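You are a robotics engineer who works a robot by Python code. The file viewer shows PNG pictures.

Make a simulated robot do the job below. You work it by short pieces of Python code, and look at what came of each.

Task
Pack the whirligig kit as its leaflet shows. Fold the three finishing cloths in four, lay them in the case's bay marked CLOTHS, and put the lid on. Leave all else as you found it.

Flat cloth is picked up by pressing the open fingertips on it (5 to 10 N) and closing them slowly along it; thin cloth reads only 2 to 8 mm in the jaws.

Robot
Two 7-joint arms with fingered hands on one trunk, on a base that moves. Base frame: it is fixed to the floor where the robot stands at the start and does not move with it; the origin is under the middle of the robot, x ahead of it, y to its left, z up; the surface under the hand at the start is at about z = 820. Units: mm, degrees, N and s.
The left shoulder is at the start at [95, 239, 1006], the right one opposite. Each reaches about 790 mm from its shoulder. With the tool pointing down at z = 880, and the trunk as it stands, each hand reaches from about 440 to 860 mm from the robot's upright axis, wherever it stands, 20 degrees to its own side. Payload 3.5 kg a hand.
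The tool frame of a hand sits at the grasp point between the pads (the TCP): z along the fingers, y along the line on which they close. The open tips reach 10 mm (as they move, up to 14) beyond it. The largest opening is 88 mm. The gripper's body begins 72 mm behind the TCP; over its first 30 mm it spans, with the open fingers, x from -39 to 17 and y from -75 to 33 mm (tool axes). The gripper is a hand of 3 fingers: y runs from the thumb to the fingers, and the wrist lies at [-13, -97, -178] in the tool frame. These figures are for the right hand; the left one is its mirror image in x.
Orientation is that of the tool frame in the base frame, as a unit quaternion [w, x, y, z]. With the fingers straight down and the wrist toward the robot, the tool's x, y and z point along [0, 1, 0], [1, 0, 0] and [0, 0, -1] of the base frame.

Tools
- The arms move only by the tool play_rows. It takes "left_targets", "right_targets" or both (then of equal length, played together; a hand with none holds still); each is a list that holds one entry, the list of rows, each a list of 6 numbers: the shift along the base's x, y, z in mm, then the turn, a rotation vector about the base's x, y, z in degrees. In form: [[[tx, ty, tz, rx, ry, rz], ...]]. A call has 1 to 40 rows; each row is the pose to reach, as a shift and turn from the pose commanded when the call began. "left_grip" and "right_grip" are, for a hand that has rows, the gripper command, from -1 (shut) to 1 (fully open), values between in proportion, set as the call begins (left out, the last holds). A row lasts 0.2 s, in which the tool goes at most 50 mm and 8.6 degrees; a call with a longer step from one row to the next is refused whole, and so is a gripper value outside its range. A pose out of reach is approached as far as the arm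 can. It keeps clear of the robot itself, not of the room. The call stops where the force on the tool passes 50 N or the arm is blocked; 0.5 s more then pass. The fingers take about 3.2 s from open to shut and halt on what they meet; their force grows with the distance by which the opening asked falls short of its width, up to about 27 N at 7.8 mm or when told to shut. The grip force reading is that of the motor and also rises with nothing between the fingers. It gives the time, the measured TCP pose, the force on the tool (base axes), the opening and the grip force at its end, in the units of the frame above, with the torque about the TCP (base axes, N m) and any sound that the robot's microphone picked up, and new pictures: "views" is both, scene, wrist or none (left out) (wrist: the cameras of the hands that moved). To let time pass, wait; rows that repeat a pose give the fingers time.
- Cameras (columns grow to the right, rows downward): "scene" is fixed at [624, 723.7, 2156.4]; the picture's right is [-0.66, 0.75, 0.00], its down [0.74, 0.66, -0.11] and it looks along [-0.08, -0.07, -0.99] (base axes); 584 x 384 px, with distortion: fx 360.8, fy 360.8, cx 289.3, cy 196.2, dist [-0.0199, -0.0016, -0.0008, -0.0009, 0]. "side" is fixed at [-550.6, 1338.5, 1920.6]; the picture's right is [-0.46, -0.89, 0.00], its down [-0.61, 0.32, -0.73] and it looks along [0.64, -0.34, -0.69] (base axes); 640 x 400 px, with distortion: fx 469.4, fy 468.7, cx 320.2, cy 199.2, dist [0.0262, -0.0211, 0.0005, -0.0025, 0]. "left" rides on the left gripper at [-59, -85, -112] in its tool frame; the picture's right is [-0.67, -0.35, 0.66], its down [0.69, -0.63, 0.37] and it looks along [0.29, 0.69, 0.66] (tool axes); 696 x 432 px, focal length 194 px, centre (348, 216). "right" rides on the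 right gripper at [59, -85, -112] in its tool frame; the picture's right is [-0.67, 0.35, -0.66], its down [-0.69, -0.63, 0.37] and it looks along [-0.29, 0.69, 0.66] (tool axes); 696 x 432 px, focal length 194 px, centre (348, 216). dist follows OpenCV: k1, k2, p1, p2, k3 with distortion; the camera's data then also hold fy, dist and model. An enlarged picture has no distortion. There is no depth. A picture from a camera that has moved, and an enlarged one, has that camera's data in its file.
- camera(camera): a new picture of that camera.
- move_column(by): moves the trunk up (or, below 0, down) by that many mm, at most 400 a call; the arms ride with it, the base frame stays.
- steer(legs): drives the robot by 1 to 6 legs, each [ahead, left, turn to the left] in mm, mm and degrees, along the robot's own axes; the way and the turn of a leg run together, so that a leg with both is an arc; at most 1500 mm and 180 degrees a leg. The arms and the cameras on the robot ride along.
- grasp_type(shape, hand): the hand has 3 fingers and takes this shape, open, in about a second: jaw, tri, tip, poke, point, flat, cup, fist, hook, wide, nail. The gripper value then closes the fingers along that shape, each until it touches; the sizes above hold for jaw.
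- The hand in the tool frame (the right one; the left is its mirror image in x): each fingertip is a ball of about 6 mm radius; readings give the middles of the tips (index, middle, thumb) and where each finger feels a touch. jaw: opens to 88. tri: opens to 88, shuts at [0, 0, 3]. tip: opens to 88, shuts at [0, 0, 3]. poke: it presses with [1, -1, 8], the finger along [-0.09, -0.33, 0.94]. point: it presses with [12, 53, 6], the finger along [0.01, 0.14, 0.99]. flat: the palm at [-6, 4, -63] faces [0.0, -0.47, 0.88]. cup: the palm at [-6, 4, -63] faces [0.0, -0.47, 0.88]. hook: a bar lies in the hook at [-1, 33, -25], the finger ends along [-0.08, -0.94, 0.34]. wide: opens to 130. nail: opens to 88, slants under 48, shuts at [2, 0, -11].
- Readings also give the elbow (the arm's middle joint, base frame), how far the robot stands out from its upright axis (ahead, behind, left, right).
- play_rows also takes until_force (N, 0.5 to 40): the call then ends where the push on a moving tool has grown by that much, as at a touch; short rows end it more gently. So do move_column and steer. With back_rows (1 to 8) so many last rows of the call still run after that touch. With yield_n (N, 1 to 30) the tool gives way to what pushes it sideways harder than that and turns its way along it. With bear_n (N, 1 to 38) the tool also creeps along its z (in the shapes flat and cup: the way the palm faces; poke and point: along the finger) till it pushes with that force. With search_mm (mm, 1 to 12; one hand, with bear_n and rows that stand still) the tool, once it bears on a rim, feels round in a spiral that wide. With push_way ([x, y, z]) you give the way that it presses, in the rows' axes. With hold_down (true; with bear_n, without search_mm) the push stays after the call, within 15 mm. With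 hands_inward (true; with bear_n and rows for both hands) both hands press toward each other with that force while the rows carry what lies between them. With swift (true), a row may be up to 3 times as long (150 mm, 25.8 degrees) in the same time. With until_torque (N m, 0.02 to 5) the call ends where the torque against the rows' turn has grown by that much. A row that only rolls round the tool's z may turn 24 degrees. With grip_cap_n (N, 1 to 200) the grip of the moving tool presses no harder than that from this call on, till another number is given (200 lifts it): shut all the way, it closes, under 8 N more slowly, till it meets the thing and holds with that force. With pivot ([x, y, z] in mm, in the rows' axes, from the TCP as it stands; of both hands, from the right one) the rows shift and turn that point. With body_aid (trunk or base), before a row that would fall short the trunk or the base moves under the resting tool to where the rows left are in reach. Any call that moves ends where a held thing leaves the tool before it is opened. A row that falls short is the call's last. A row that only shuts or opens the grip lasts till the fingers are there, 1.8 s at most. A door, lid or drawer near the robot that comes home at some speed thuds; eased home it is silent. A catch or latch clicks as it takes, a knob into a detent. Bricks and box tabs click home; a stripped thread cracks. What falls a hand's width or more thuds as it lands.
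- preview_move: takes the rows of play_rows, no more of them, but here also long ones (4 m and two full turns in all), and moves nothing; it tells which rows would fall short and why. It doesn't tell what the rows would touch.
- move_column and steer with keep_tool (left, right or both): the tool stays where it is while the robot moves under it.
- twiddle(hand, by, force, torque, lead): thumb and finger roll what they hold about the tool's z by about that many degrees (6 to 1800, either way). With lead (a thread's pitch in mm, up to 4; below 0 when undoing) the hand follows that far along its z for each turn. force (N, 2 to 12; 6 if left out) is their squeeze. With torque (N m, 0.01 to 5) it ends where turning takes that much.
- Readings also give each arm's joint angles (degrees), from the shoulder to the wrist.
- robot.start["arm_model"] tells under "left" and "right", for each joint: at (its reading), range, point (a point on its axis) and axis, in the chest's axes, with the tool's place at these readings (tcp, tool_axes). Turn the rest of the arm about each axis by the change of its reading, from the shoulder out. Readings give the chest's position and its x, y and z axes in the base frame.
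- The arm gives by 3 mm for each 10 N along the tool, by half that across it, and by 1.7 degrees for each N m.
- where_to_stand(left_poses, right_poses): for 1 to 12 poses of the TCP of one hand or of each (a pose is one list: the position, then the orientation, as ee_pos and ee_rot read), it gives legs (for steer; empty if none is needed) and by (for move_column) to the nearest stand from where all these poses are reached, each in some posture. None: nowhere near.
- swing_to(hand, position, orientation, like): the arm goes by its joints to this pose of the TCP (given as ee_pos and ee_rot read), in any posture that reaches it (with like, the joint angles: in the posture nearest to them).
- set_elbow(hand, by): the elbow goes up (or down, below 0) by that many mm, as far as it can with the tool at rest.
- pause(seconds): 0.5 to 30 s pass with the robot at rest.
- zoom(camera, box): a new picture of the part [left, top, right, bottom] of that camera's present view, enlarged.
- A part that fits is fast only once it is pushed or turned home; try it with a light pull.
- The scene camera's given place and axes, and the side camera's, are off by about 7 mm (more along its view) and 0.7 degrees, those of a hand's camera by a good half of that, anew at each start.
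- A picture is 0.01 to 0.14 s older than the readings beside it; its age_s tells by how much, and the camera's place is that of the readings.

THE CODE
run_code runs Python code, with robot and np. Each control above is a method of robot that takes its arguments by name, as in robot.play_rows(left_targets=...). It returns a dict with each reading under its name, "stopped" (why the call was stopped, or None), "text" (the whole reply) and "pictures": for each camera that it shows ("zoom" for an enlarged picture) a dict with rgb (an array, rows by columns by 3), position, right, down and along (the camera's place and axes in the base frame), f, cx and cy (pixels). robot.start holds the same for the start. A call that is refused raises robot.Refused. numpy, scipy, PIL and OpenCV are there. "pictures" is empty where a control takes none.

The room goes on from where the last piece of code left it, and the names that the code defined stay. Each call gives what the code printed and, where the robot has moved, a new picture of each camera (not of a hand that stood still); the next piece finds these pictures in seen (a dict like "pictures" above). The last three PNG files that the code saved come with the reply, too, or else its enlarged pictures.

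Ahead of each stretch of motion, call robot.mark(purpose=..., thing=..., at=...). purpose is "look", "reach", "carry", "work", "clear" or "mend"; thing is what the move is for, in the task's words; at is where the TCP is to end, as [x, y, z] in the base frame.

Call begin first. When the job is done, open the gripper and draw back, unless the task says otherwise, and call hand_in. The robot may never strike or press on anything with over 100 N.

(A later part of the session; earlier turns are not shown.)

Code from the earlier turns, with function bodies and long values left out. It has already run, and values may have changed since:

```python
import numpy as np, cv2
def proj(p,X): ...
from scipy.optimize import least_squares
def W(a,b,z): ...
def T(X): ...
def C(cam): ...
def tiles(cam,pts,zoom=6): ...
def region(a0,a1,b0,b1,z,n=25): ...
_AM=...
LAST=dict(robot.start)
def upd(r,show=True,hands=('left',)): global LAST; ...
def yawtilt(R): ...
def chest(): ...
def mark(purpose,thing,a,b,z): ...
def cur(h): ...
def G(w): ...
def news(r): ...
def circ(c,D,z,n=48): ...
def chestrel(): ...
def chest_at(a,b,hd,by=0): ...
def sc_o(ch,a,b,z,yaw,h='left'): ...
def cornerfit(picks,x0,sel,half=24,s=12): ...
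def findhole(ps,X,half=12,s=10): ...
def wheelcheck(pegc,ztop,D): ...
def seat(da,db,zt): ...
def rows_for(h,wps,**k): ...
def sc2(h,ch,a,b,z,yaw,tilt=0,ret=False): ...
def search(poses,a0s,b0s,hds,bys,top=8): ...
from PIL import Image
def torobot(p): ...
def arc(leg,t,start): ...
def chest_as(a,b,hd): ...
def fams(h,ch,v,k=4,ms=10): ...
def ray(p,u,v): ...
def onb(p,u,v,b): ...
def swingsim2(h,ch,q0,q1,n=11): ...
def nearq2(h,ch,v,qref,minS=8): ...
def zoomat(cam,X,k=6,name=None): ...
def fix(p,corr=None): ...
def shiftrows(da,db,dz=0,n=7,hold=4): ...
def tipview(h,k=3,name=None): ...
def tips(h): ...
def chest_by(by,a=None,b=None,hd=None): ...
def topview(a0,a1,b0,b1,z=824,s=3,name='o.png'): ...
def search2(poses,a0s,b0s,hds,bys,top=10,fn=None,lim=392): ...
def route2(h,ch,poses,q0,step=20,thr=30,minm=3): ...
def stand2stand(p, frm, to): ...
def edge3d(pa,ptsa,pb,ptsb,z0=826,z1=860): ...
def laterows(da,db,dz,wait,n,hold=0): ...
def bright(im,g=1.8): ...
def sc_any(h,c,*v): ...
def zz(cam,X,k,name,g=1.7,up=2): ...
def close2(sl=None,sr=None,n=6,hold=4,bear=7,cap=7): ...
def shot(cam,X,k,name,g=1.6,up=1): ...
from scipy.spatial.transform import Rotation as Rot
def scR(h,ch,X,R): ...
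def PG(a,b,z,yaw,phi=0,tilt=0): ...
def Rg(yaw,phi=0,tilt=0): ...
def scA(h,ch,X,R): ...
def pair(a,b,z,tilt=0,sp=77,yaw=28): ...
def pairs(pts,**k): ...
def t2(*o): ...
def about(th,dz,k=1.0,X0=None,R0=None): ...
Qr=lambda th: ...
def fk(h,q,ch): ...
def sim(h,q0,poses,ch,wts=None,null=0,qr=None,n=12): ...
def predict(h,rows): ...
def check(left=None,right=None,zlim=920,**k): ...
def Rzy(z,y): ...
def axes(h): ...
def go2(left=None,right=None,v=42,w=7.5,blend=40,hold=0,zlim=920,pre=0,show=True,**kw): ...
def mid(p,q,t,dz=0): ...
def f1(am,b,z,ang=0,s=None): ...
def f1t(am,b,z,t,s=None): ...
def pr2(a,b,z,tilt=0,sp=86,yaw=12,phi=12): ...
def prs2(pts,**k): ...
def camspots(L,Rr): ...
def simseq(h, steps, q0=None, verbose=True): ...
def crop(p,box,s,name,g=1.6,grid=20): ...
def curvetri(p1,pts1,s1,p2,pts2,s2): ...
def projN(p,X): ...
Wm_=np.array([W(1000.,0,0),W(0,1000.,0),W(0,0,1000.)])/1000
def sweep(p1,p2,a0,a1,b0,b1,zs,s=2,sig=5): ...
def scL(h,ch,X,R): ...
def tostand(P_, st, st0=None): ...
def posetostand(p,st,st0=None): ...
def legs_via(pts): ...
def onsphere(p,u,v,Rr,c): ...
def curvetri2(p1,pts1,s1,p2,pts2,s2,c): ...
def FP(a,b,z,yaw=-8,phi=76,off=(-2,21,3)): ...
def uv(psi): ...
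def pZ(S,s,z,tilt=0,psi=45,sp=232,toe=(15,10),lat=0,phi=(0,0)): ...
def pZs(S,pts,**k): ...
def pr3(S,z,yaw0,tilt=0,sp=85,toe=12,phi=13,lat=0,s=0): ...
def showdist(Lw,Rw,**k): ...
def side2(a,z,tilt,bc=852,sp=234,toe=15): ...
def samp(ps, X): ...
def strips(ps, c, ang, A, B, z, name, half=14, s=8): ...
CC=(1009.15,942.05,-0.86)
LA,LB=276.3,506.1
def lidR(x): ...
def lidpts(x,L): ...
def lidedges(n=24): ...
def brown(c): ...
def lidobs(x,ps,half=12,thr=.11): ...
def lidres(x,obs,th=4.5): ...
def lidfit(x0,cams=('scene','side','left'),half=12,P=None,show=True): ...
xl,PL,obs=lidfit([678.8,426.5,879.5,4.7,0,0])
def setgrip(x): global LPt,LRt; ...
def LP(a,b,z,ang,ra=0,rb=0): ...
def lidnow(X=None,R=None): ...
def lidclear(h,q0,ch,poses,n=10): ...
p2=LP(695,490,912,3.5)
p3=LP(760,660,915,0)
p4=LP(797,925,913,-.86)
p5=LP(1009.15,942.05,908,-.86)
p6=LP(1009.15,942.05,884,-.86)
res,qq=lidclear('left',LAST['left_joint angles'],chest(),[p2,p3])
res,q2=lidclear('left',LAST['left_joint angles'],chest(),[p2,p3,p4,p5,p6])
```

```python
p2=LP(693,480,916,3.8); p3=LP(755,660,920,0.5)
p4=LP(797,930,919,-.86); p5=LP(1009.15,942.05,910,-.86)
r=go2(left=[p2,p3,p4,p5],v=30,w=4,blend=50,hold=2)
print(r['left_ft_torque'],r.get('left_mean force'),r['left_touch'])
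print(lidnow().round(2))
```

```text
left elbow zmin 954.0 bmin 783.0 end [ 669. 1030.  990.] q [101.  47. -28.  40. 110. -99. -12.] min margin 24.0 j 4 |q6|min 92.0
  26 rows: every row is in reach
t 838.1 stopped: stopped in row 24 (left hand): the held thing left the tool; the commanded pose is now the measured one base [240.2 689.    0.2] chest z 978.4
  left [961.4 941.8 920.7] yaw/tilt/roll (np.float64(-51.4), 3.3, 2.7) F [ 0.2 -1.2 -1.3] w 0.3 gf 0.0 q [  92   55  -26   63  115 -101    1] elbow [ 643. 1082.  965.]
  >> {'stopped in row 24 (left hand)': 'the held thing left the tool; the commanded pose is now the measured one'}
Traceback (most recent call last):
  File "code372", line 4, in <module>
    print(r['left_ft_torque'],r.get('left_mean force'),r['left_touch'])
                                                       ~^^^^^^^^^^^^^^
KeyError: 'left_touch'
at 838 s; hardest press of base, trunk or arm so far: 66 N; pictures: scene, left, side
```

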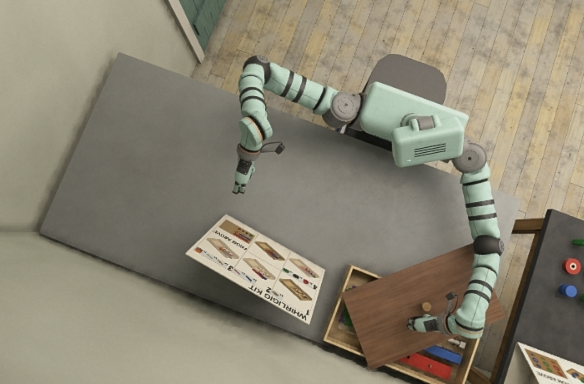

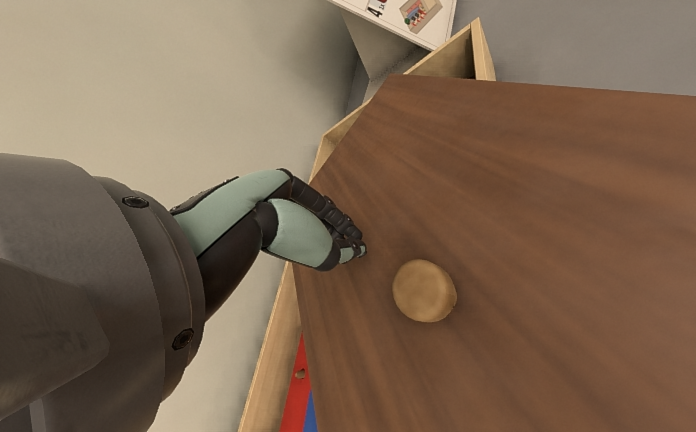

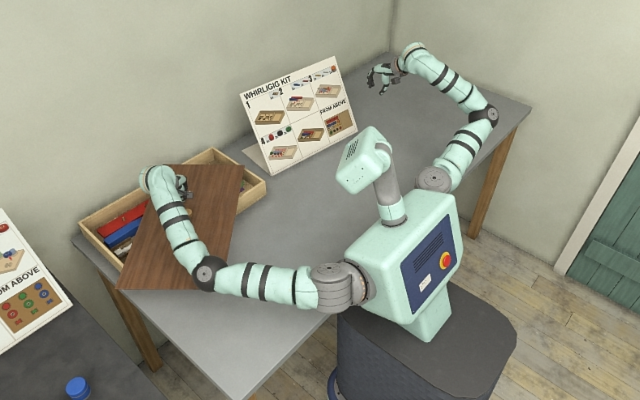

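```python
print(r['text'])
topview(620,1220,560,1320,z=886,s=1.6,name='o.png')
shot('side',(930,950,880),2.4,'s.png',g=1.3,up=2)
p=C('left'); Image.fromarray(bright(cv2.resize(p['rgb'],None,fx=2,fy=2,interpolation=cv2.INTER_CUBIC),1.3)).save('l.png')
```

```text
time: 838.1
left_ee_pos: [557.9, 1224.8, 920.7]
left_ee_rot: [0.013, 0.866, 0.498, 0.035]
left_force: [0.6, -1.1, -1.3]
left_ft_torque: [0.13, -0.05, -0.01]
left_grip_width: 0.3
left_grip_force: 0.0
left_shape: jaw
left_fingertips: [[-3.8, 7.8, 2.0], [8.7, 4.2, 3.5], [-0.8, -4.6, 1.7]]
left_joint angles: [91.9, 55.1, -26.5, 62.6, 114.9, -101.0, 1.1]
left_elbow: [210.0, 1241.0, 965.0]
right_ee_pos: [601.5, 519.6, 1088.3]
right_ee_rot: [0.062, 0.595, 0.797, 0.081]
right_force: [0.0, -1.5, 0.7]
right_ft_torque: [0.12, 0.24, 0.2]
right_grip_width: 32.2
right_grip_force: 0.0
right_shape: jaw
right_fingertips: [[4.8, 22.0, 3.3], [-9.7, 21.8, 3.2], [0.5, -23.1, 2.1]]
right_joint angles: [117.1, 116.3, -55.4, 107.7, 124.6, -95.8, 58.1]
right_elbow: [307.0, 303.0, 1081.0]
left joints allow a turn about the tool's z of: [30.0, -150.0]
trunk travel left (down, up): [-75.0, 379.0]
robot x, y, heading: [-23.9, 729.3, 21.3]
stands out: [760.0, 260.0, 460.0, 590.0]
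chest position: [58.0, 761.3, 978.4]
chest axes: [[0.8643, 0.3372, -0.3732], [-0.3631, 0.9317, 0.0009], [0.348, 0.1347, 0.9278]]
hardest press of base, trunk or arm so far: 66 N
stops so far: 2
stopped in row 24 (left hand): the held thing left the tool; the commanded pose is now the measured one
at 838 s; hardest press of base, trunk or arm so far: 66 N; pictures: o.png, s.png, l.png
```

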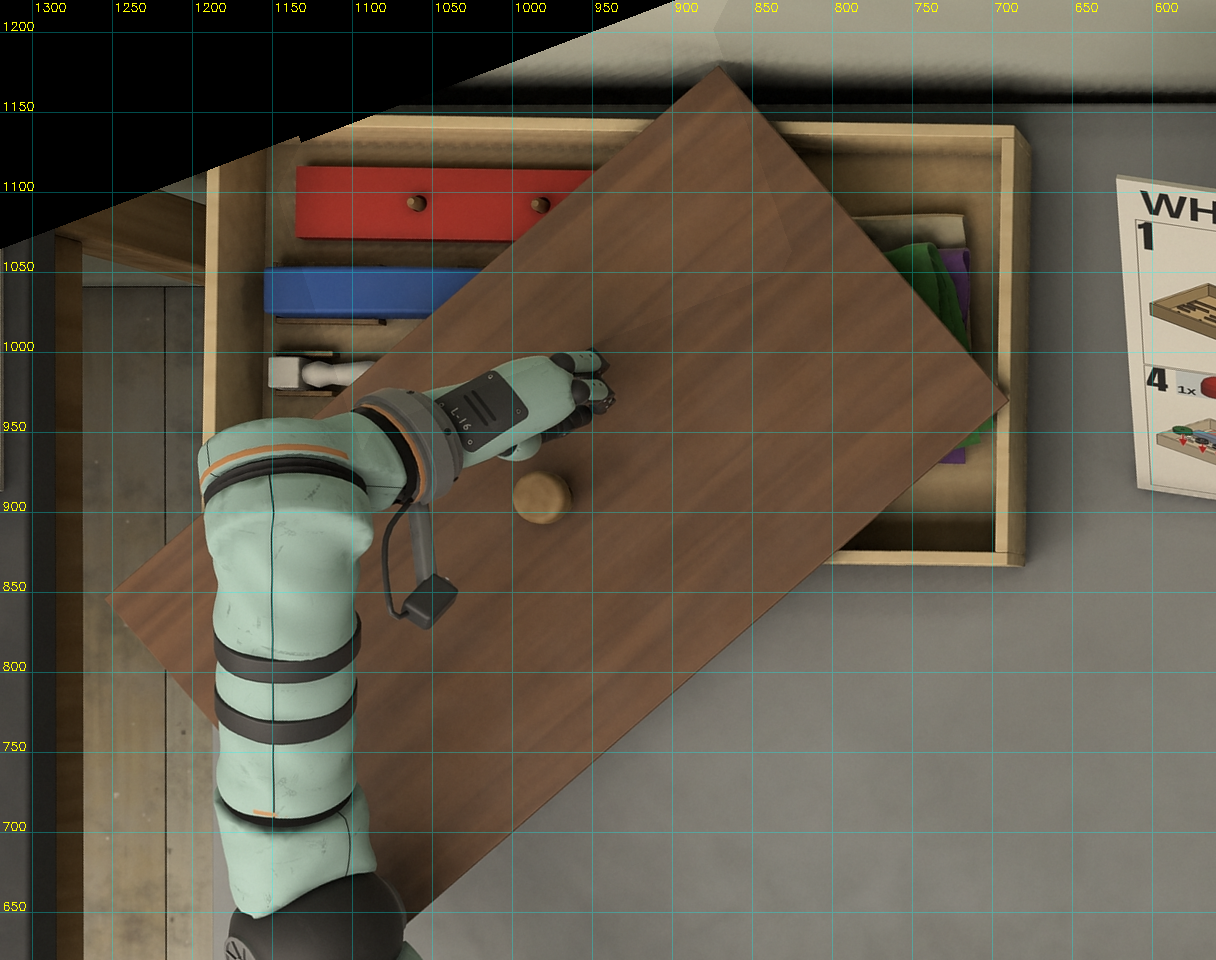

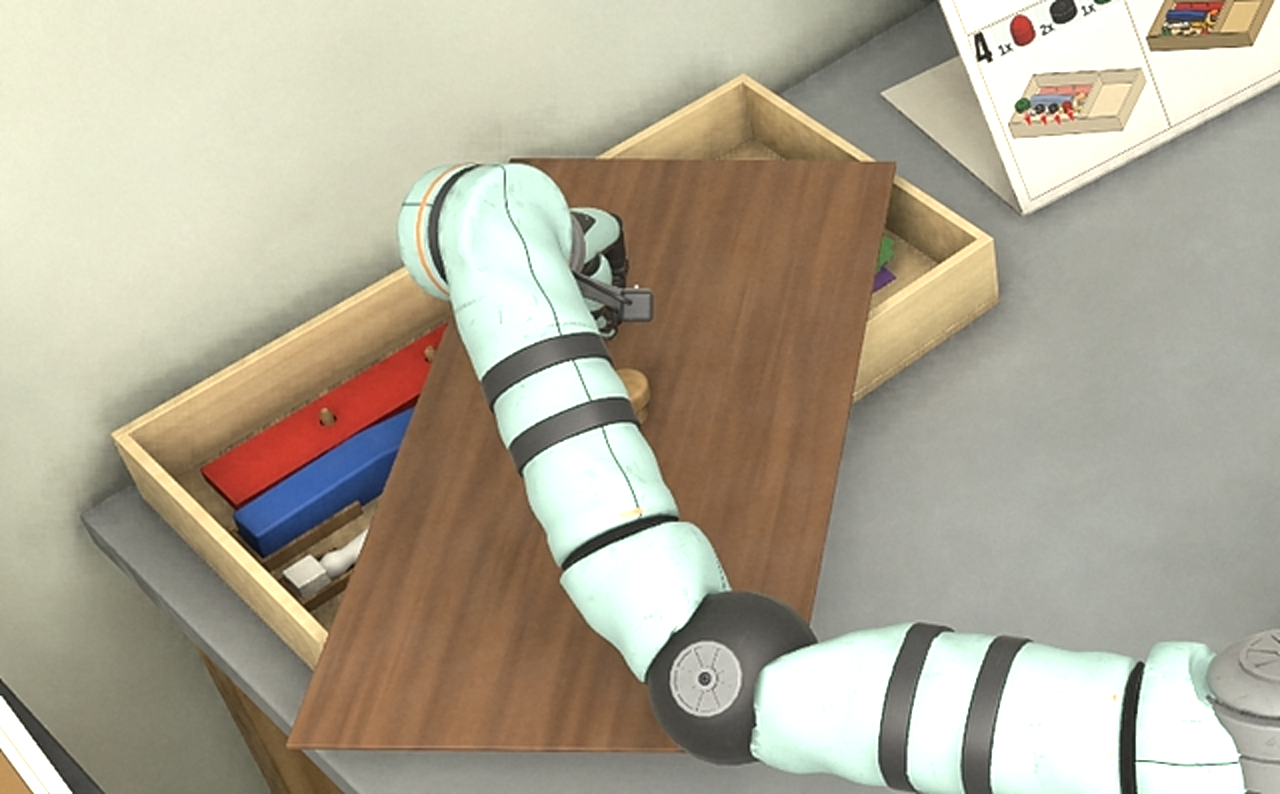

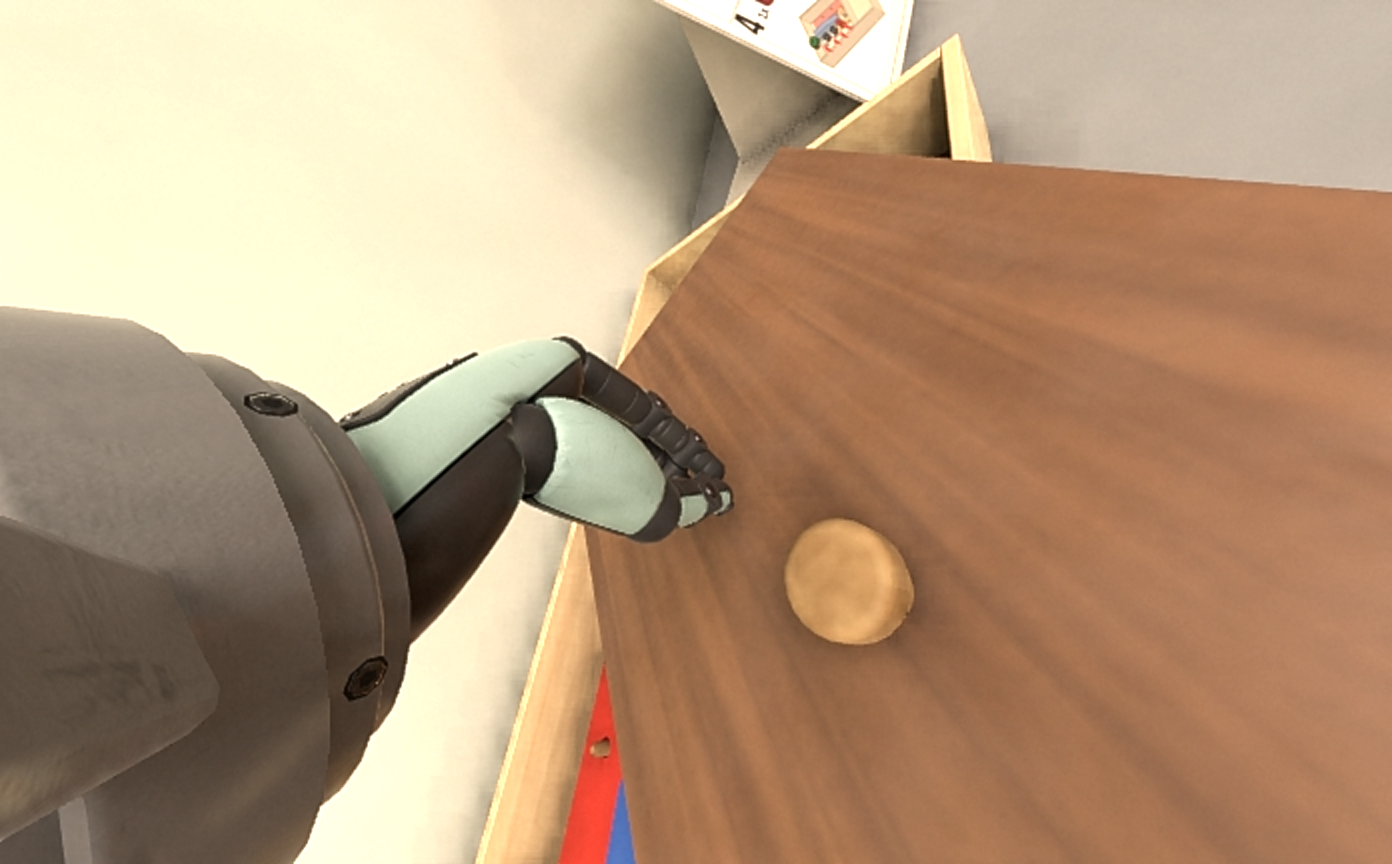

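```python
xl,PL,obs=lidfit([906,975,891,39.5,0,0],half=14)
print(lidpts(xl,[[a,b,0] for a in(-138,138) for b in(-253,253)]).round(1))
ps=[fix(p) for p in tiles('scene',region(850,1160,670,1215,881.7,20))]
strips(ps,CC[:2],CC[2],276.3,506.1,881.7,'x.png')
shot('scene',(1160,870,885),6,'w.png',g=1.3,up=2)
shot('left',(1175,870,888),5,'w2.png',g=1.2,up=1)
```

```text
lid [908.15, 969.81, 893.04, 41.02, -0.13, 0.28]
   scene {'near': (28, [-0.05, 0.22]), 'far': (16, [-0.28, 0.31]), 'right': (10, [-0.7, 0.23]), 'left': (6, [-0.14, 0.17])}
   side {'near': (23, [-0.24, 0.25]), 'far': (16, [-0.3, 0.16]), 'right': (17, [0.02, 0.42]), 'left': (13, [-0.58, 0.45])}
   left {'near': (10, [-0.15, 0.23]), 'far': (1, [0.36, 0.0]), 'right': (6, [0.26, 0.63])}
[[ 970.1  688.4  893.4]
 [ 638.  1070.1  894.1]
 [1178.3  869.5  891.9]
 [ 846.2 1251.3  892.7]]
at 838 s; hardest press of base, trunk or arm so far: 66 N; pictures: x.png, w.png, w2.png
```

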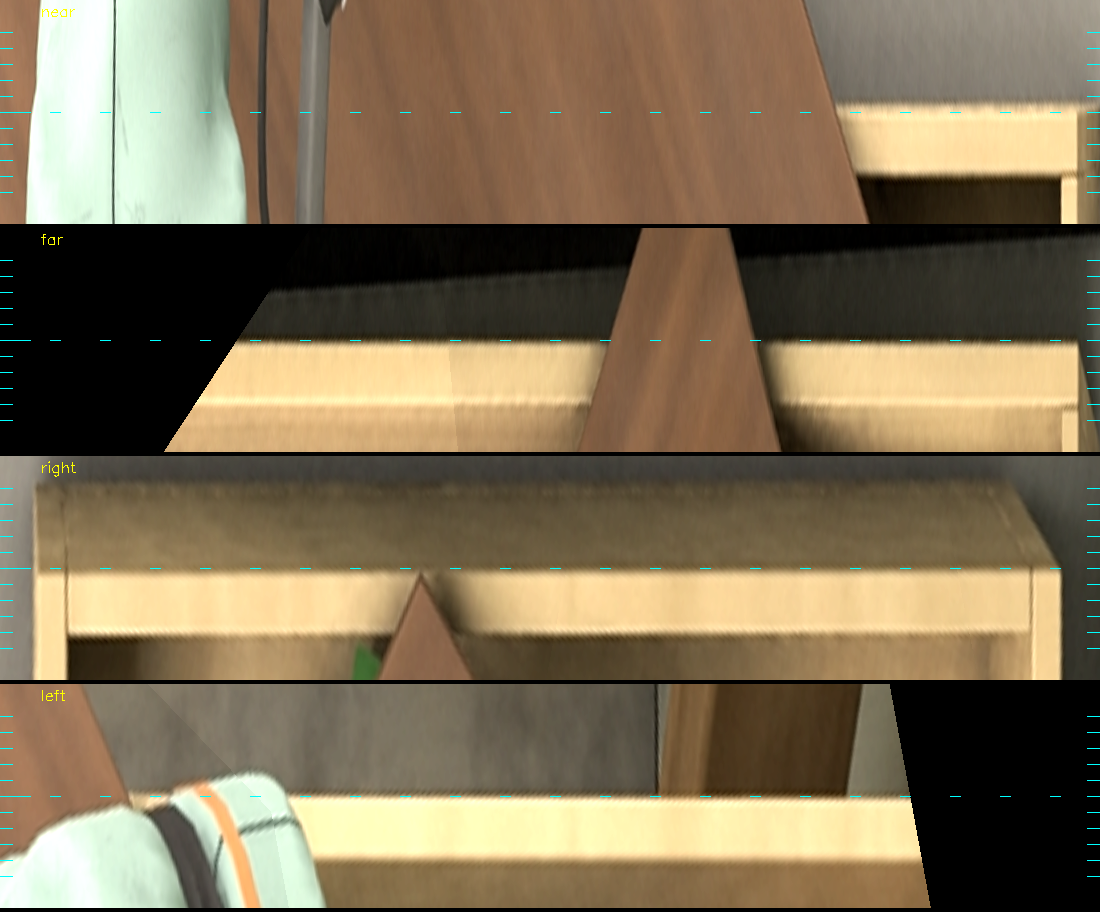

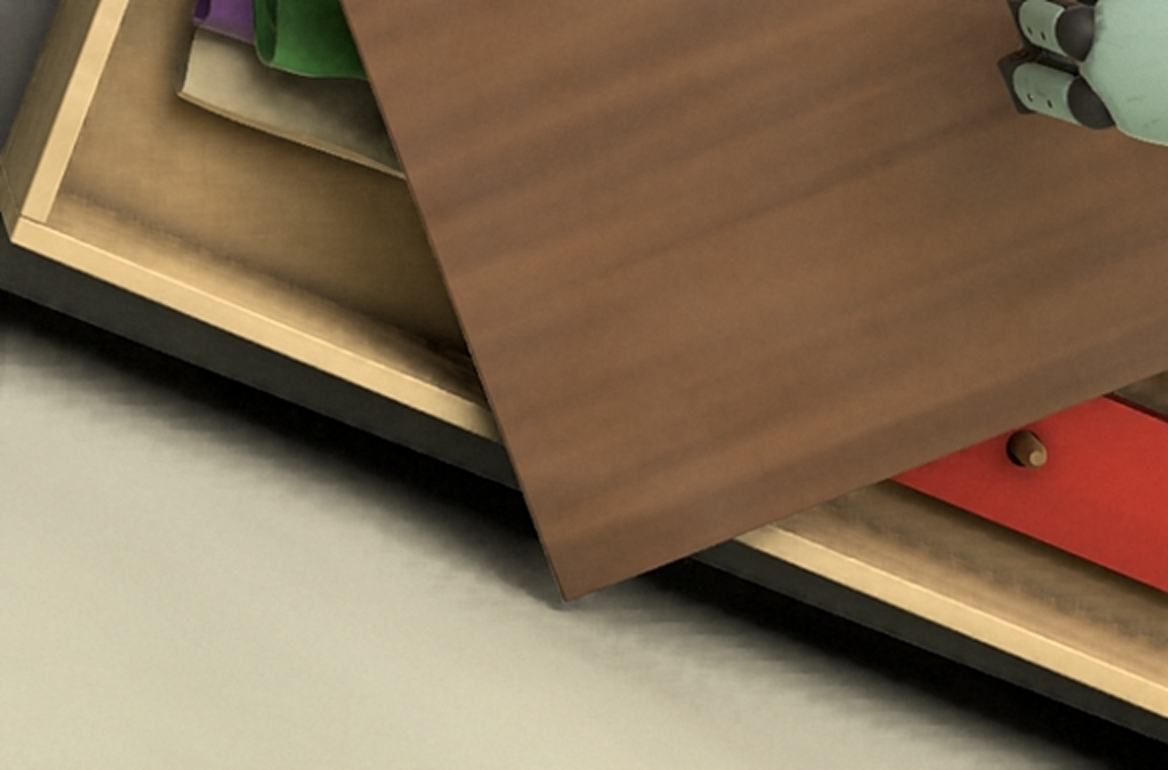

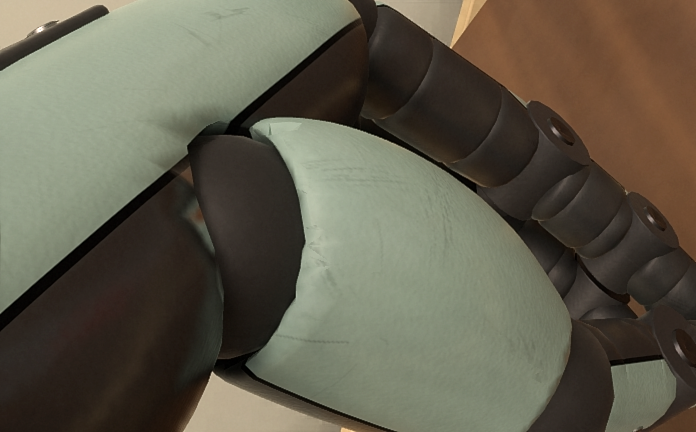

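```python
XL1=xl.copy()
def nullup(h,q,ch,by):
    q=np.array(q,float); X0,R0,_,pts=fk(h,q,ch); z0=pts[3][2]
    for i in range(400):
        X,R,J,pts=fk(h,q,ch)
        if pts[3][2]>=z0+by: break
        n=np.linalg.svd(J/np.array([300,300,300,1,1,1])[:,None])[2][-1]
        if fk(h,q+n*.5,ch)[3][3][2]<pts[3][2]: n=-n
        q=sim(h,q+n*.8,[(X0,R0)],ch,n=1)[0][0]
    return q
ch=chest(); print('shoulder',T(fk('left',LAST['left_joint angles'],ch)[3][1]).round())
LRt0,LPt0=LRt,LPt.copy()
def relgrip(yaw,ang):
    global LRt,LPt
    # same lean in the hand as before, other turn of the lid about its own normal
    LPt=LPt0.copy(); LRt=LRt0
    y0=yawtilt(LP(0,0,0,ang)[1])[0]; LRt=LRt0*Rot.from_euler('z',y0-yaw,degrees=True)
for yaw in (-10,0,15):
    relgrip(yaw,41.0)
    g=LP(908.15,969.8,892,41); up=LP(908.15,969.8,935,41); m=LP(912,965,912,35); e=LP(1009.15,942.05,902,-.86); e2=LP(1009.15,942.05,884,-.86)
    print('yaw',yaw,yawtilt(g[1]),yawtilt(e[1]))
    for by in (0,60,100):
        q=nullup('left',LAST['left_joint angles'],ch,by); q1=sim('left',q,[up,g],ch)[-1]
        res,q2=lidclear('left',q1[0],ch,[m,e,e2]); print('  ',by,q.round(),'grasp',q1[0].round(),q1[1].round(),'min clr',min(x[0] for x in res),min(x[1] for x in res),'end',res[-1][3:])
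```

```text
shoulder [388. 922. 977.]
yaw -10 (np.float64(-10.0), 3.5, 3.6) (np.float64(-51.8), 3.5, 3.6)
   0 [  92.   55.  -26.   63.  115. -101.    1.] grasp [ 82.  72. -34.  98.  94. -94.  58.] [ 587. 1149.  966.] min clr 37 42 end (array([ 669., 1035.,  974.]), array([ 98.,  47., -28.,  41., 109., -96., -15.]))
   60 [105.  66. -61.  63. 132. -81.  -9.] grasp [109.  83. -74.  99.  98. -71.  56.] [ 566. 1155. 1052.] min clr 105 119 end (array([ 660., 1051., 1011.]), array([106.,  54., -61.,  42., 132., -82., -21.]))
   100 [118.  69. -86.  64. 145. -70. -17.] grasp [ 132.   83. -107.   99.  100.  -57.   54.] [ 558. 1141. 1104.] min clr 121 159 end (array([ 656., 1051., 1038.]), array([114.,  56., -84.,  42., 148., -74., -28.]))
yaw 0 (np.float64(0.0), 3.5, 3.6) (np.float64(-41.8), 3.5, 3.6)
   0 [  92.   55.  -26.   63.  115. -101.    1.] grasp [  85.   71.  -39.   99.   91. -100.   72.] [ 593. 1145.  974.] min clr 40 45 end (array([ 661., 1052.,  964.]), array([ 95.,  50., -30.,  51., 103., -91.,  -2.]))
   60 [105.  66. -61.  63. 132. -81.  -9.] grasp [112.  81. -78. 100.  94. -77.  71.] [ 573. 1148. 1058.] min clr 110 121 end (array([ 650., 1070., 1014.]), array([106.,  58., -64.,  52., 124., -74.,  -8.]))
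   100 [118.  69. -86.  64. 145. -70. -17.] grasp [ 136.   80. -110.  100.   96.  -62.   70.] [ 564. 1131. 1114.] min clr 125 164 end (array([ 645., 1067., 1048.]), array([115.,  61., -88.,  52., 139., -64., -15.]))
yaw 15 (np.float64(15.0), 3.5, 3.6) (np.float64(-26.8), 3.5, 3.6)
   0 [  92.   55.  -26.   63.  115. -101.    1.] grasp [  91.   70.  -46.   99.   91. -110.   94.] [ 605. 1132.  987.] min clr 40 45 end (array([ 654., 1066.,  961.]), array([ 93.,  53., -35.,  61.,  94., -87.,  19.]))
   60 [105.  66. -61.  63. 132. -81.  -9.] grasp [117.  77. -83. 100.  94. -89.  93.] [ 587. 1132. 1068.] min clr 116 121 end (array([ 642., 1082., 1023.]), array([107.,  62., -69.,  62., 111., -67.,  15.]))
   100 [118.  69. -86.  64. 145. -70. -17.] grasp [ 140.   75. -116.   99.   96.  -72.   91.] [ 576. 1109. 1130.] min clr 130 171 end (array([ 636., 1074., 1065.]), array([120.,  63., -95.,  62., 125., -55.,   9.]))
at 838 s; hardest press of base, trunk or arm so far: 66 N; pictures: none, as the robot has not moved
```

```python
relgrip(5,41.0)
g=LP(908.15,969.8,893.5,41); print(T(g[0]),yawtilt(g[1]))
mark('mend','lid',*T(g[0]))
r=robot.set_elbow(hand='left',by=65); upd(r); news(r)
X0,R0=cur('left')
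u1=(X0+W(-4.,2.,24.),R0*Rot.from_rotvec((R0.inv()*g[1]).as_rotvec()*.25)); u2=(g[0]+np.array([0,0,42.]),g[1])
r=go2(left=[u1,u2,g],v=16,w=7,blend=12,hold=1,left_grip=G(52))
```

```text
[906.  968.3 902.6] (np.float64(5.0), 3.5, 3.6)
t 839.4 stopped: None base [240.2 689.    0.2] chest z 978.3
  left [960.7 942.  921. ] yaw/tilt/roll (np.float64(-51.4), 3.2, 2.9) F [-1.1 -1.2 -0.5] w 0.0 gf 2.9 q [106  66 -63  63 132 -80  -9] elbow [ 623. 1105. 1027.]
  >> {'hardest press of base, trunk or arm so far': '66 N'}
  left elbow zmin 1029.0 bmin 1103.0 end [ 576. 1142. 1068.] q [116.  80. -82. 100.  94. -81.  79.] min margin 32.0 j 5 |q6|min 73.0
  12 rows: every row is in reach
t 842.2 stopped: None base [240.2 689.    0.2] chest z 979.2
  left [905.1 968.3 905.3] yaw/tilt/roll (np.float64(4.9), 3.7, 3.5) F [ 1.2 -0.7  4.8] w 53.8 gf 0.0 q [116  80 -82 100  94 -81  79] elbow [ 573. 1146. 1068.]
  >> {'left_touch': [None, None, [-2.6, -36.7, 10.4]]}
at 842 s; hardest press of base, trunk or arm so far: 66 N; pictures: scene, left, side
```

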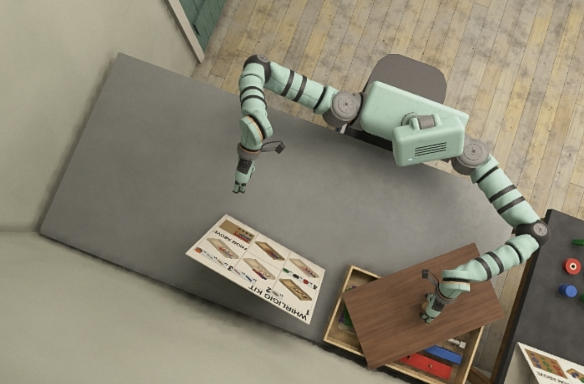

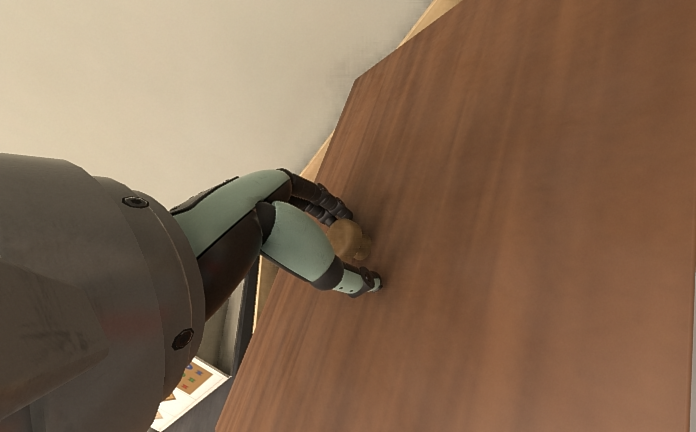

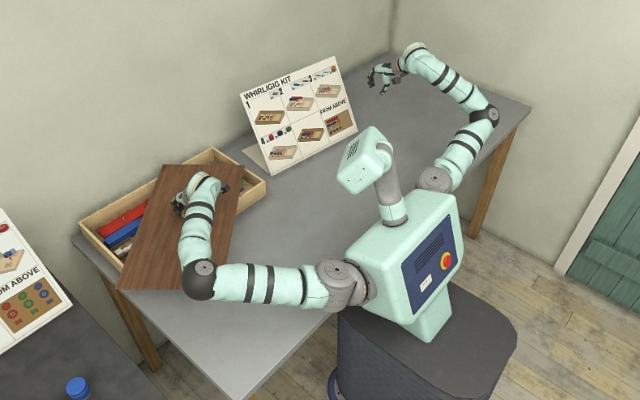

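```python
xl,PL,obs=lidfit(XL1,half=10)
X,R=cur('left'); print('lid centre in tool',R.inv().apply(xl[:3]@Wm_-X).round(1),'stem',R.inv().apply((xl[:3]+[0,0,8])@Wm_-X).round(1),'head',R.inv().apply((xl[:3]+[0,0,20])@Wm_-X).round(1))
print(LAST['left_fingertips'])
p=zoomat('left',(xl[:3]+[0,0,14])@Wm_,6)
im=bright(cv2.resize(p['rgb'],None,fx=2,fy=2,interpolation=cv2.INTER_CUBIC),1.7).copy()
for rr,dz in ((16,27.6),(16,17.9),(10.5,0)):
    th=np.linspace(0,2*np.pi,40); P=xl[:3]+np.c_[rr*np.cos(th),rr*np.sin(th),np.full(40,dz)]
    for u,v in proj(p,P@Wm_): cv2.circle(im,(int(u*2),int(v*2)),1,(0,255,255),-1)
Image.fromarray(im).save('k.png')
```

```text
lid [908.19, 969.69, 893.21, 41.0, -0.17, 0.38]
   scene {'near': (30, [-0.04, 0.31]), 'far': (21, [-0.14, 0.96]), 'right': (10, [-0.81, 0.2]), 'left': (12, [-0.23, 0.17])}
   side {'near': (26, [-0.17, 0.26]), 'far': (27, [-0.11, 0.34]), 'right': (18, [-0.08, 0.45]), 'left': (10, [-0.27, 0.26])}
   left {'far': (16, [0.06, 0.31]), 'right': (7, [0.16, 0.22])}
lid centre in tool [ 0.4  2.4 12.3] stem [0.8 3.  4.4] head [ 1.6  3.7 -7.6]
[[-4.8, 31.9, 3.6], [8.8, 32.6, 2.7], [1.1, -32.2, 2.9]]
at 842 s; hardest press of base, trunk or arm so far: 66 N; pictures: k.png
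```

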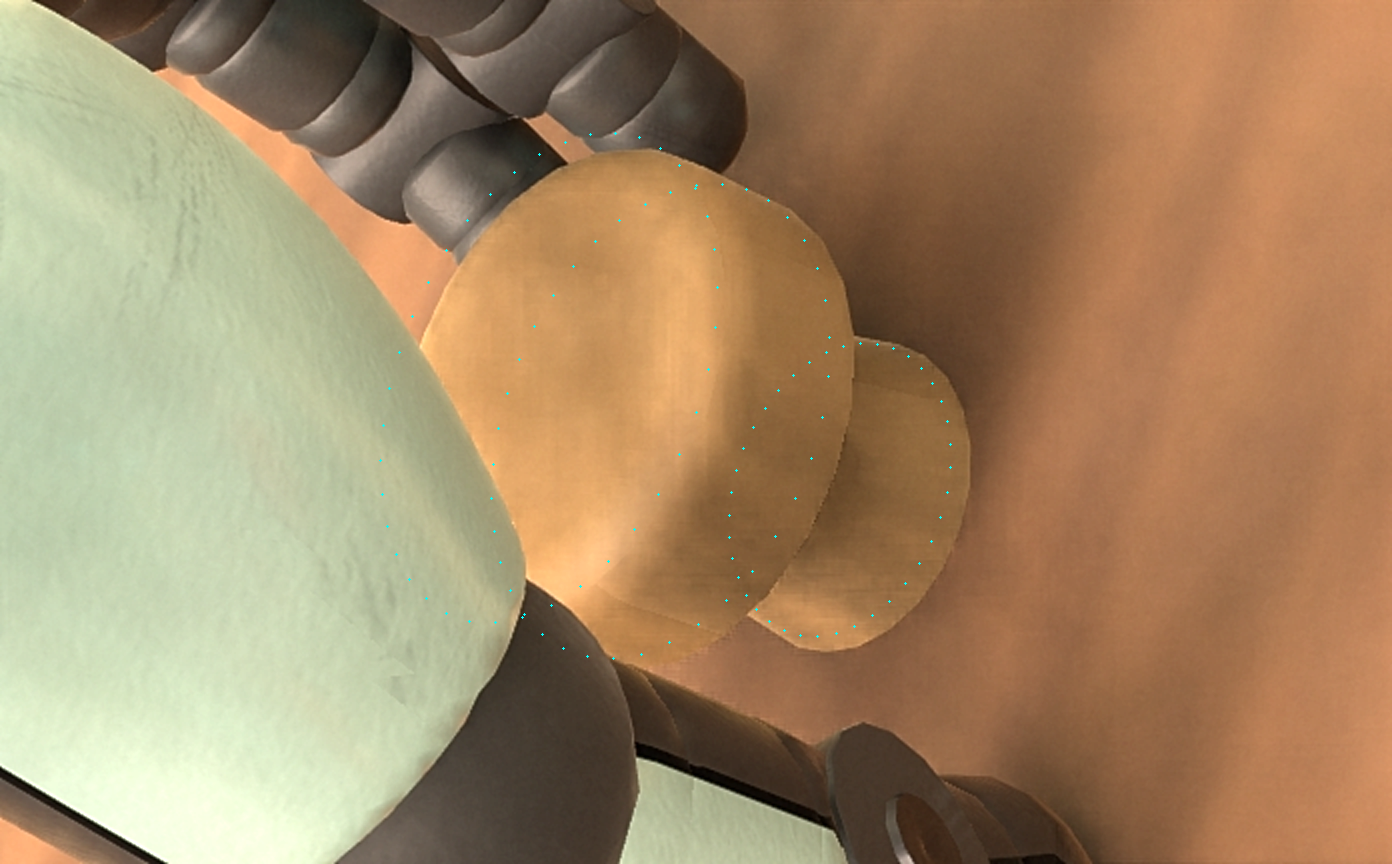

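```python
d1=W(1.5,0.,3.2); d2=W(1.5,0.,1.8)
rows=[[*map(float,d1),0,0,0]]*4+[[*map(float,d2),0,0,0]]*6
r=robot.play_rows(left_targets=[rows],left_grip=-1,grip_cap_n=18); upd(r); news(r)
print(r['left_fingertips'],r['left_ft_torque'])
xl,PL,obs=lidfit(XL1,half=10)
X,R=cur('left'); print('lid centre in tool',R.inv().apply(xl[:3]@Wm_-X).round(1))
shot('left',xl[:3]+[0,0,14],6,'k.png',g=1.7,up=2)
```

```text
t 844.9 stopped: None base [240.2 689.    0.2] chest z 978.9
  left [907.3 968.4 903.7] yaw/tilt/roll (np.float64(4.8), 3.7, 3.6) F [ 0.8 -0.8 -0.5] w 16.5 gf 12.8 q [116  80 -82 100  94 -81  79] elbow [ 573. 1144. 1067.]
  >> {'left_touch': [[-4.2, 15.5, -4.6], [6.7, 7.5, 3.3], [0.2, -14.7, -4.0]], 'hardest press of base, trunk or arm so far': '66 N'}
[[-5.2, 12.9, 3.3], [9.5, 10.9, 2.7], [-0.3, -14.7, 2.7]] [-0.11, -0.16, -0.09]
lid [908.15, 969.72, 893.22, 40.99, -0.17, 0.37]
   scene {'near': (30, [-0.06, 0.31]), 'far': (20, [-0.37, 0.32]), 'right': (10, [-0.76, 0.19]), 'left': (12, [-0.24, 0.17])}
   side {'near': (26, [-0.18, 0.24]), 'far': (27, [-0.14, 0.27]), 'right': (18, [-0.11, 0.45]), 'left': (10, [-0.27, 0.24])}
   left {'far': (15, [0.11, 0.3]), 'right': (8, [0.17, 0.21])}
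lid centre in tool [ 0.5  0.3 10.6]
at 845 s; hardest press of base, trunk or arm so far: 66 N; pictures: scene, left, side, k.png
```

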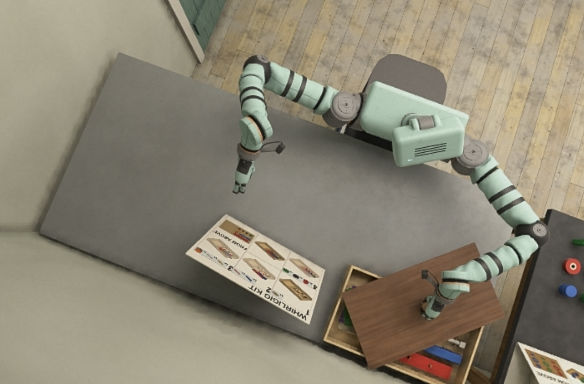

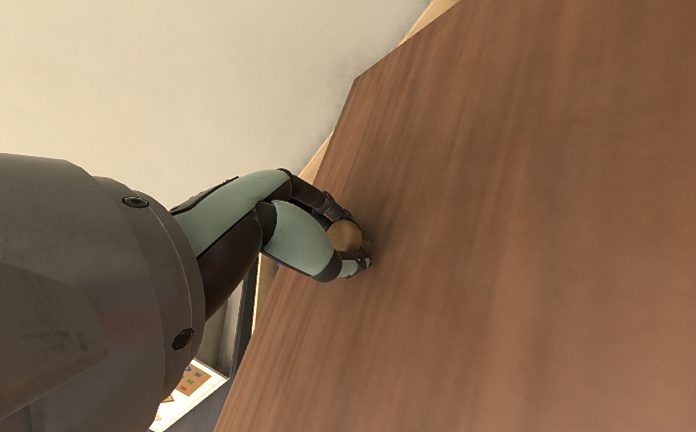

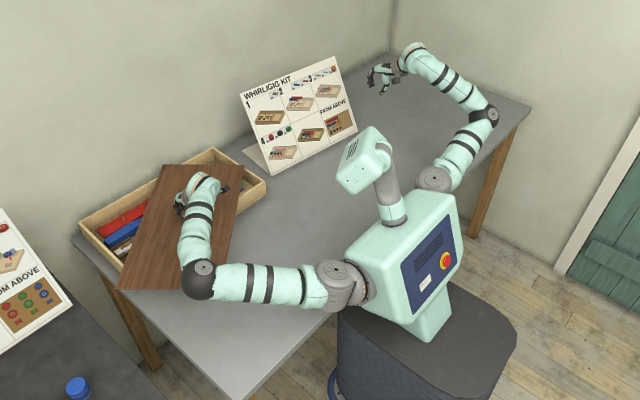

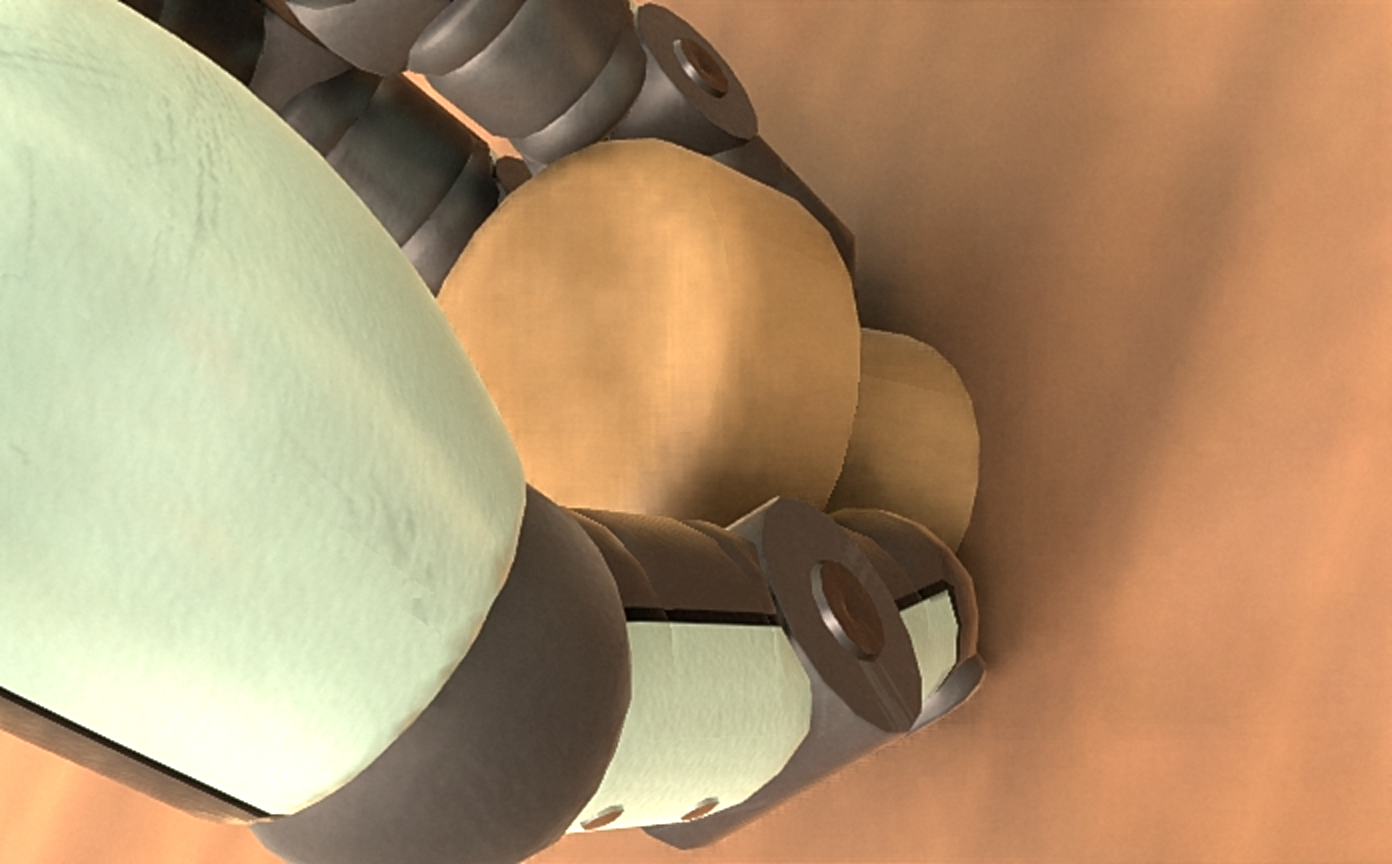

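```python
setgrip([908.15,969.72,892.6,41.0,0,0])
mark('mend','lid',*T(LP(1009.15,942.05,886.5,-.86)[0]))
r=go2(left=[LP(906.5,969.7,904,40.5),LP(909,966,909,32)],v=3,w=1.5,blend=3,hold=1)
print(r['left_fingertips'],r['left_ft_torque'])
print('expected',lidnow().round(2))
xl,PL,obs=lidfit(lidnow(),half=14)
shot('left',xl[:3]+[0,0,14],6,'k.png',g=1.7,up=1)
```

```text
lid in tool [ 0.5  0.3 11.2] normal [ 0.1  0.1 -1. ]
  left elbow zmin 1068.0 bmin 1142.0 end [ 571. 1146. 1068.] q [115.  81. -79.  98.  98. -76.  65.] min margin 44.0 j 4 |q6|min 76.0
  11 rows: every row is in reach
t 848.2 stopped: None base [240.2 689.    0.2] chest z 977.8
  left [907.7 964.6 920.5] yaw/tilt/roll (np.float64(-4.0), 3.5, 3.7) F [-0.9 -0.4 -6.8] w 16.0 gf 18.4 q [117  82 -81  99  98 -76  65] elbow [ 567. 1148. 1072.]
  >> {'left_touch': [[-5.8, 13.4, -4.3], [7.2, 8.6, 2.8], [0.0, -15.1, -2.9]]}
[[-6.7, 12.4, 3.5], [9.0, 11.4, 2.8], [0.9, -14.2, 2.2]] [0.06, -0.5, -0.02]
expected [908.8 965.8 909.4  32.2   0.1   0.1]
lid [908.49, 965.75, 910.08, 29.41, -2.93, 1.54]
   scene {'near': (31, [0.0, 0.59]), 'far': (20, [-0.04, 0.92]), 'right': (14, [-0.81, 0.28]), 'left': (12, [-0.45, 0.18])}
   side {'near': (27, [-0.13, 0.39]), 'far': (23, [0.01, 0.46]), 'right': (17, [-0.19, 0.56]), 'left': (13, [-0.47, 0.44])}
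   left {'far': (17, [0.08, 0.44]), 'right': (7, [0.09, 0.2]), 'left': (1, [0.86, 0.0])}
at 848 s; hardest press of base, trunk or arm so far: 66 N; pictures: scene, left, side, k.png
```

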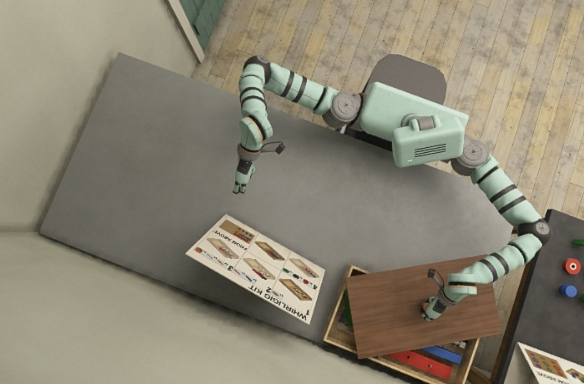

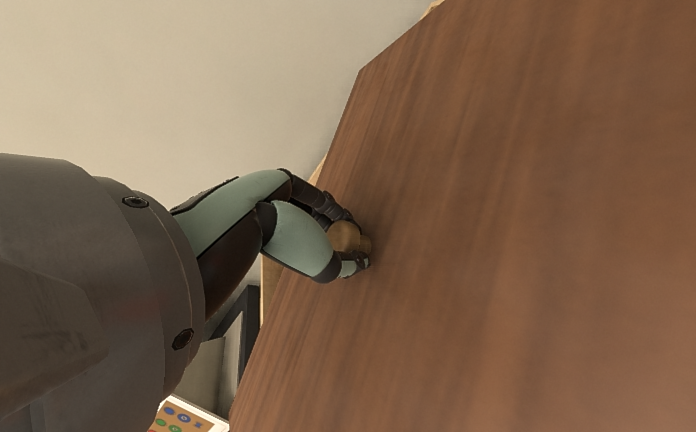

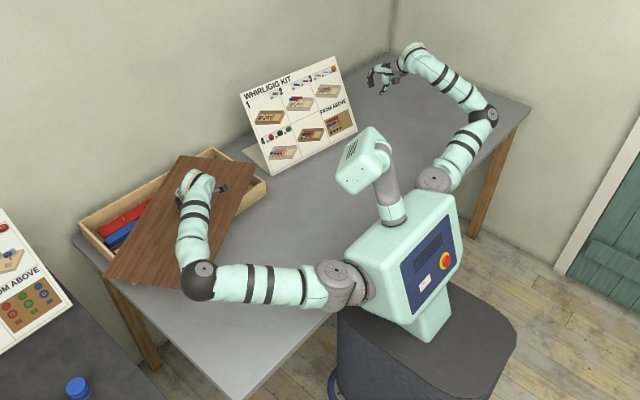

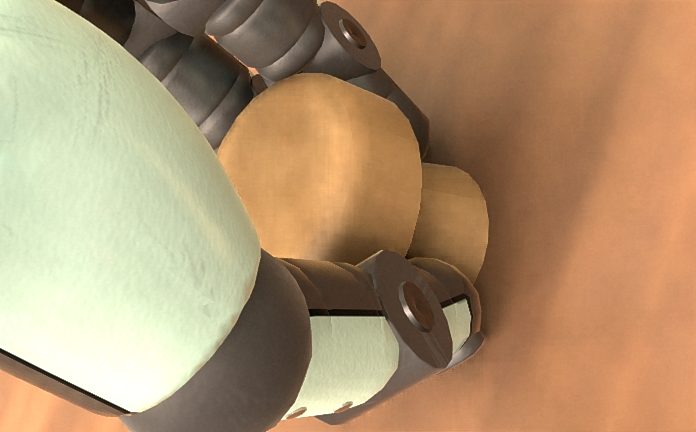

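```python
setgrip(xl)
r=go2(left=[LP(935,959,910,20),LP(1009.15,942.05,906,-.86)],v=10,w=2.6,blend=20,hold=1,grip_cap_n=12)
print(r['left_fingertips'],r['left_ft_torque'])
print('expected',lidnow().round(2))
xl,PL,obs=lidfit(lidnow(),half=14)
print('time',robot.camera(camera='left').get('time'))
shot('left',xl[:3]+[0,0,14],6,'k.png',g=1.7,up=1)
```

```text
lid in tool [ 0.5  0.1 10.5] normal [ 0.1  0.1 -1. ]
  left elbow zmin 1036.0 bmin 1082.0 end [ 639. 1082. 1036.] q [110.  63. -71.  61. 116. -68.   5.] min margin 46.0 j 4 |q6|min 66.0
  14 rows: every row is in reach
t 851.4 stopped: None base [240.2 689.    0.2] chest z 977.8
  left [1007.4  940.8  916.1] yaw/tilt/roll (np.float64(-34.7), 4.7, 6.3) F [-0.4 -0.6 -6.1] w 16.2 gf 12.0 q [110  62 -69  61 116 -69   5] elbow [ 637. 1083. 1034.]
  >> {'left_touch': [[-4.1, 14.5, -4.6], [6.8, 9.8, -0.1], [-0.2, -16.1, -3.3]]}
[[-4.8, 13.9, 2.7], [9.0, 11.4, 2.8], [-0.5, -15.1, 2.0]] [-0.06, -0.13, -0.12]
expected [1009.1  941.7  905.8   -1.    -0.3    0.3]
lid [1008.65, 942.47, 905.11, 1.79, -1.14, -0.04]
   scene {'near': (21, [0.33, 0.98]), 'far': (8, [-0.18, 0.25]), 'right': (17, [-0.65, 0.88]), 'left': (12, [-0.78, 0.1])}
   side {'near': (7, [-0.94, 0.44]), 'far': (25, [-0.14, 0.14]), 'right': (18, [0.02, 0.12]), 'left': (9, [-0.28, 1.11])}
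   left {'far': (25, [0.34, 0.47]), 'right': (8, [-0.24, 0.07])}
time None
at 851 s; hardest press of base, trunk or arm so far: 66 N; pictures: scene, left, side, k.png
```

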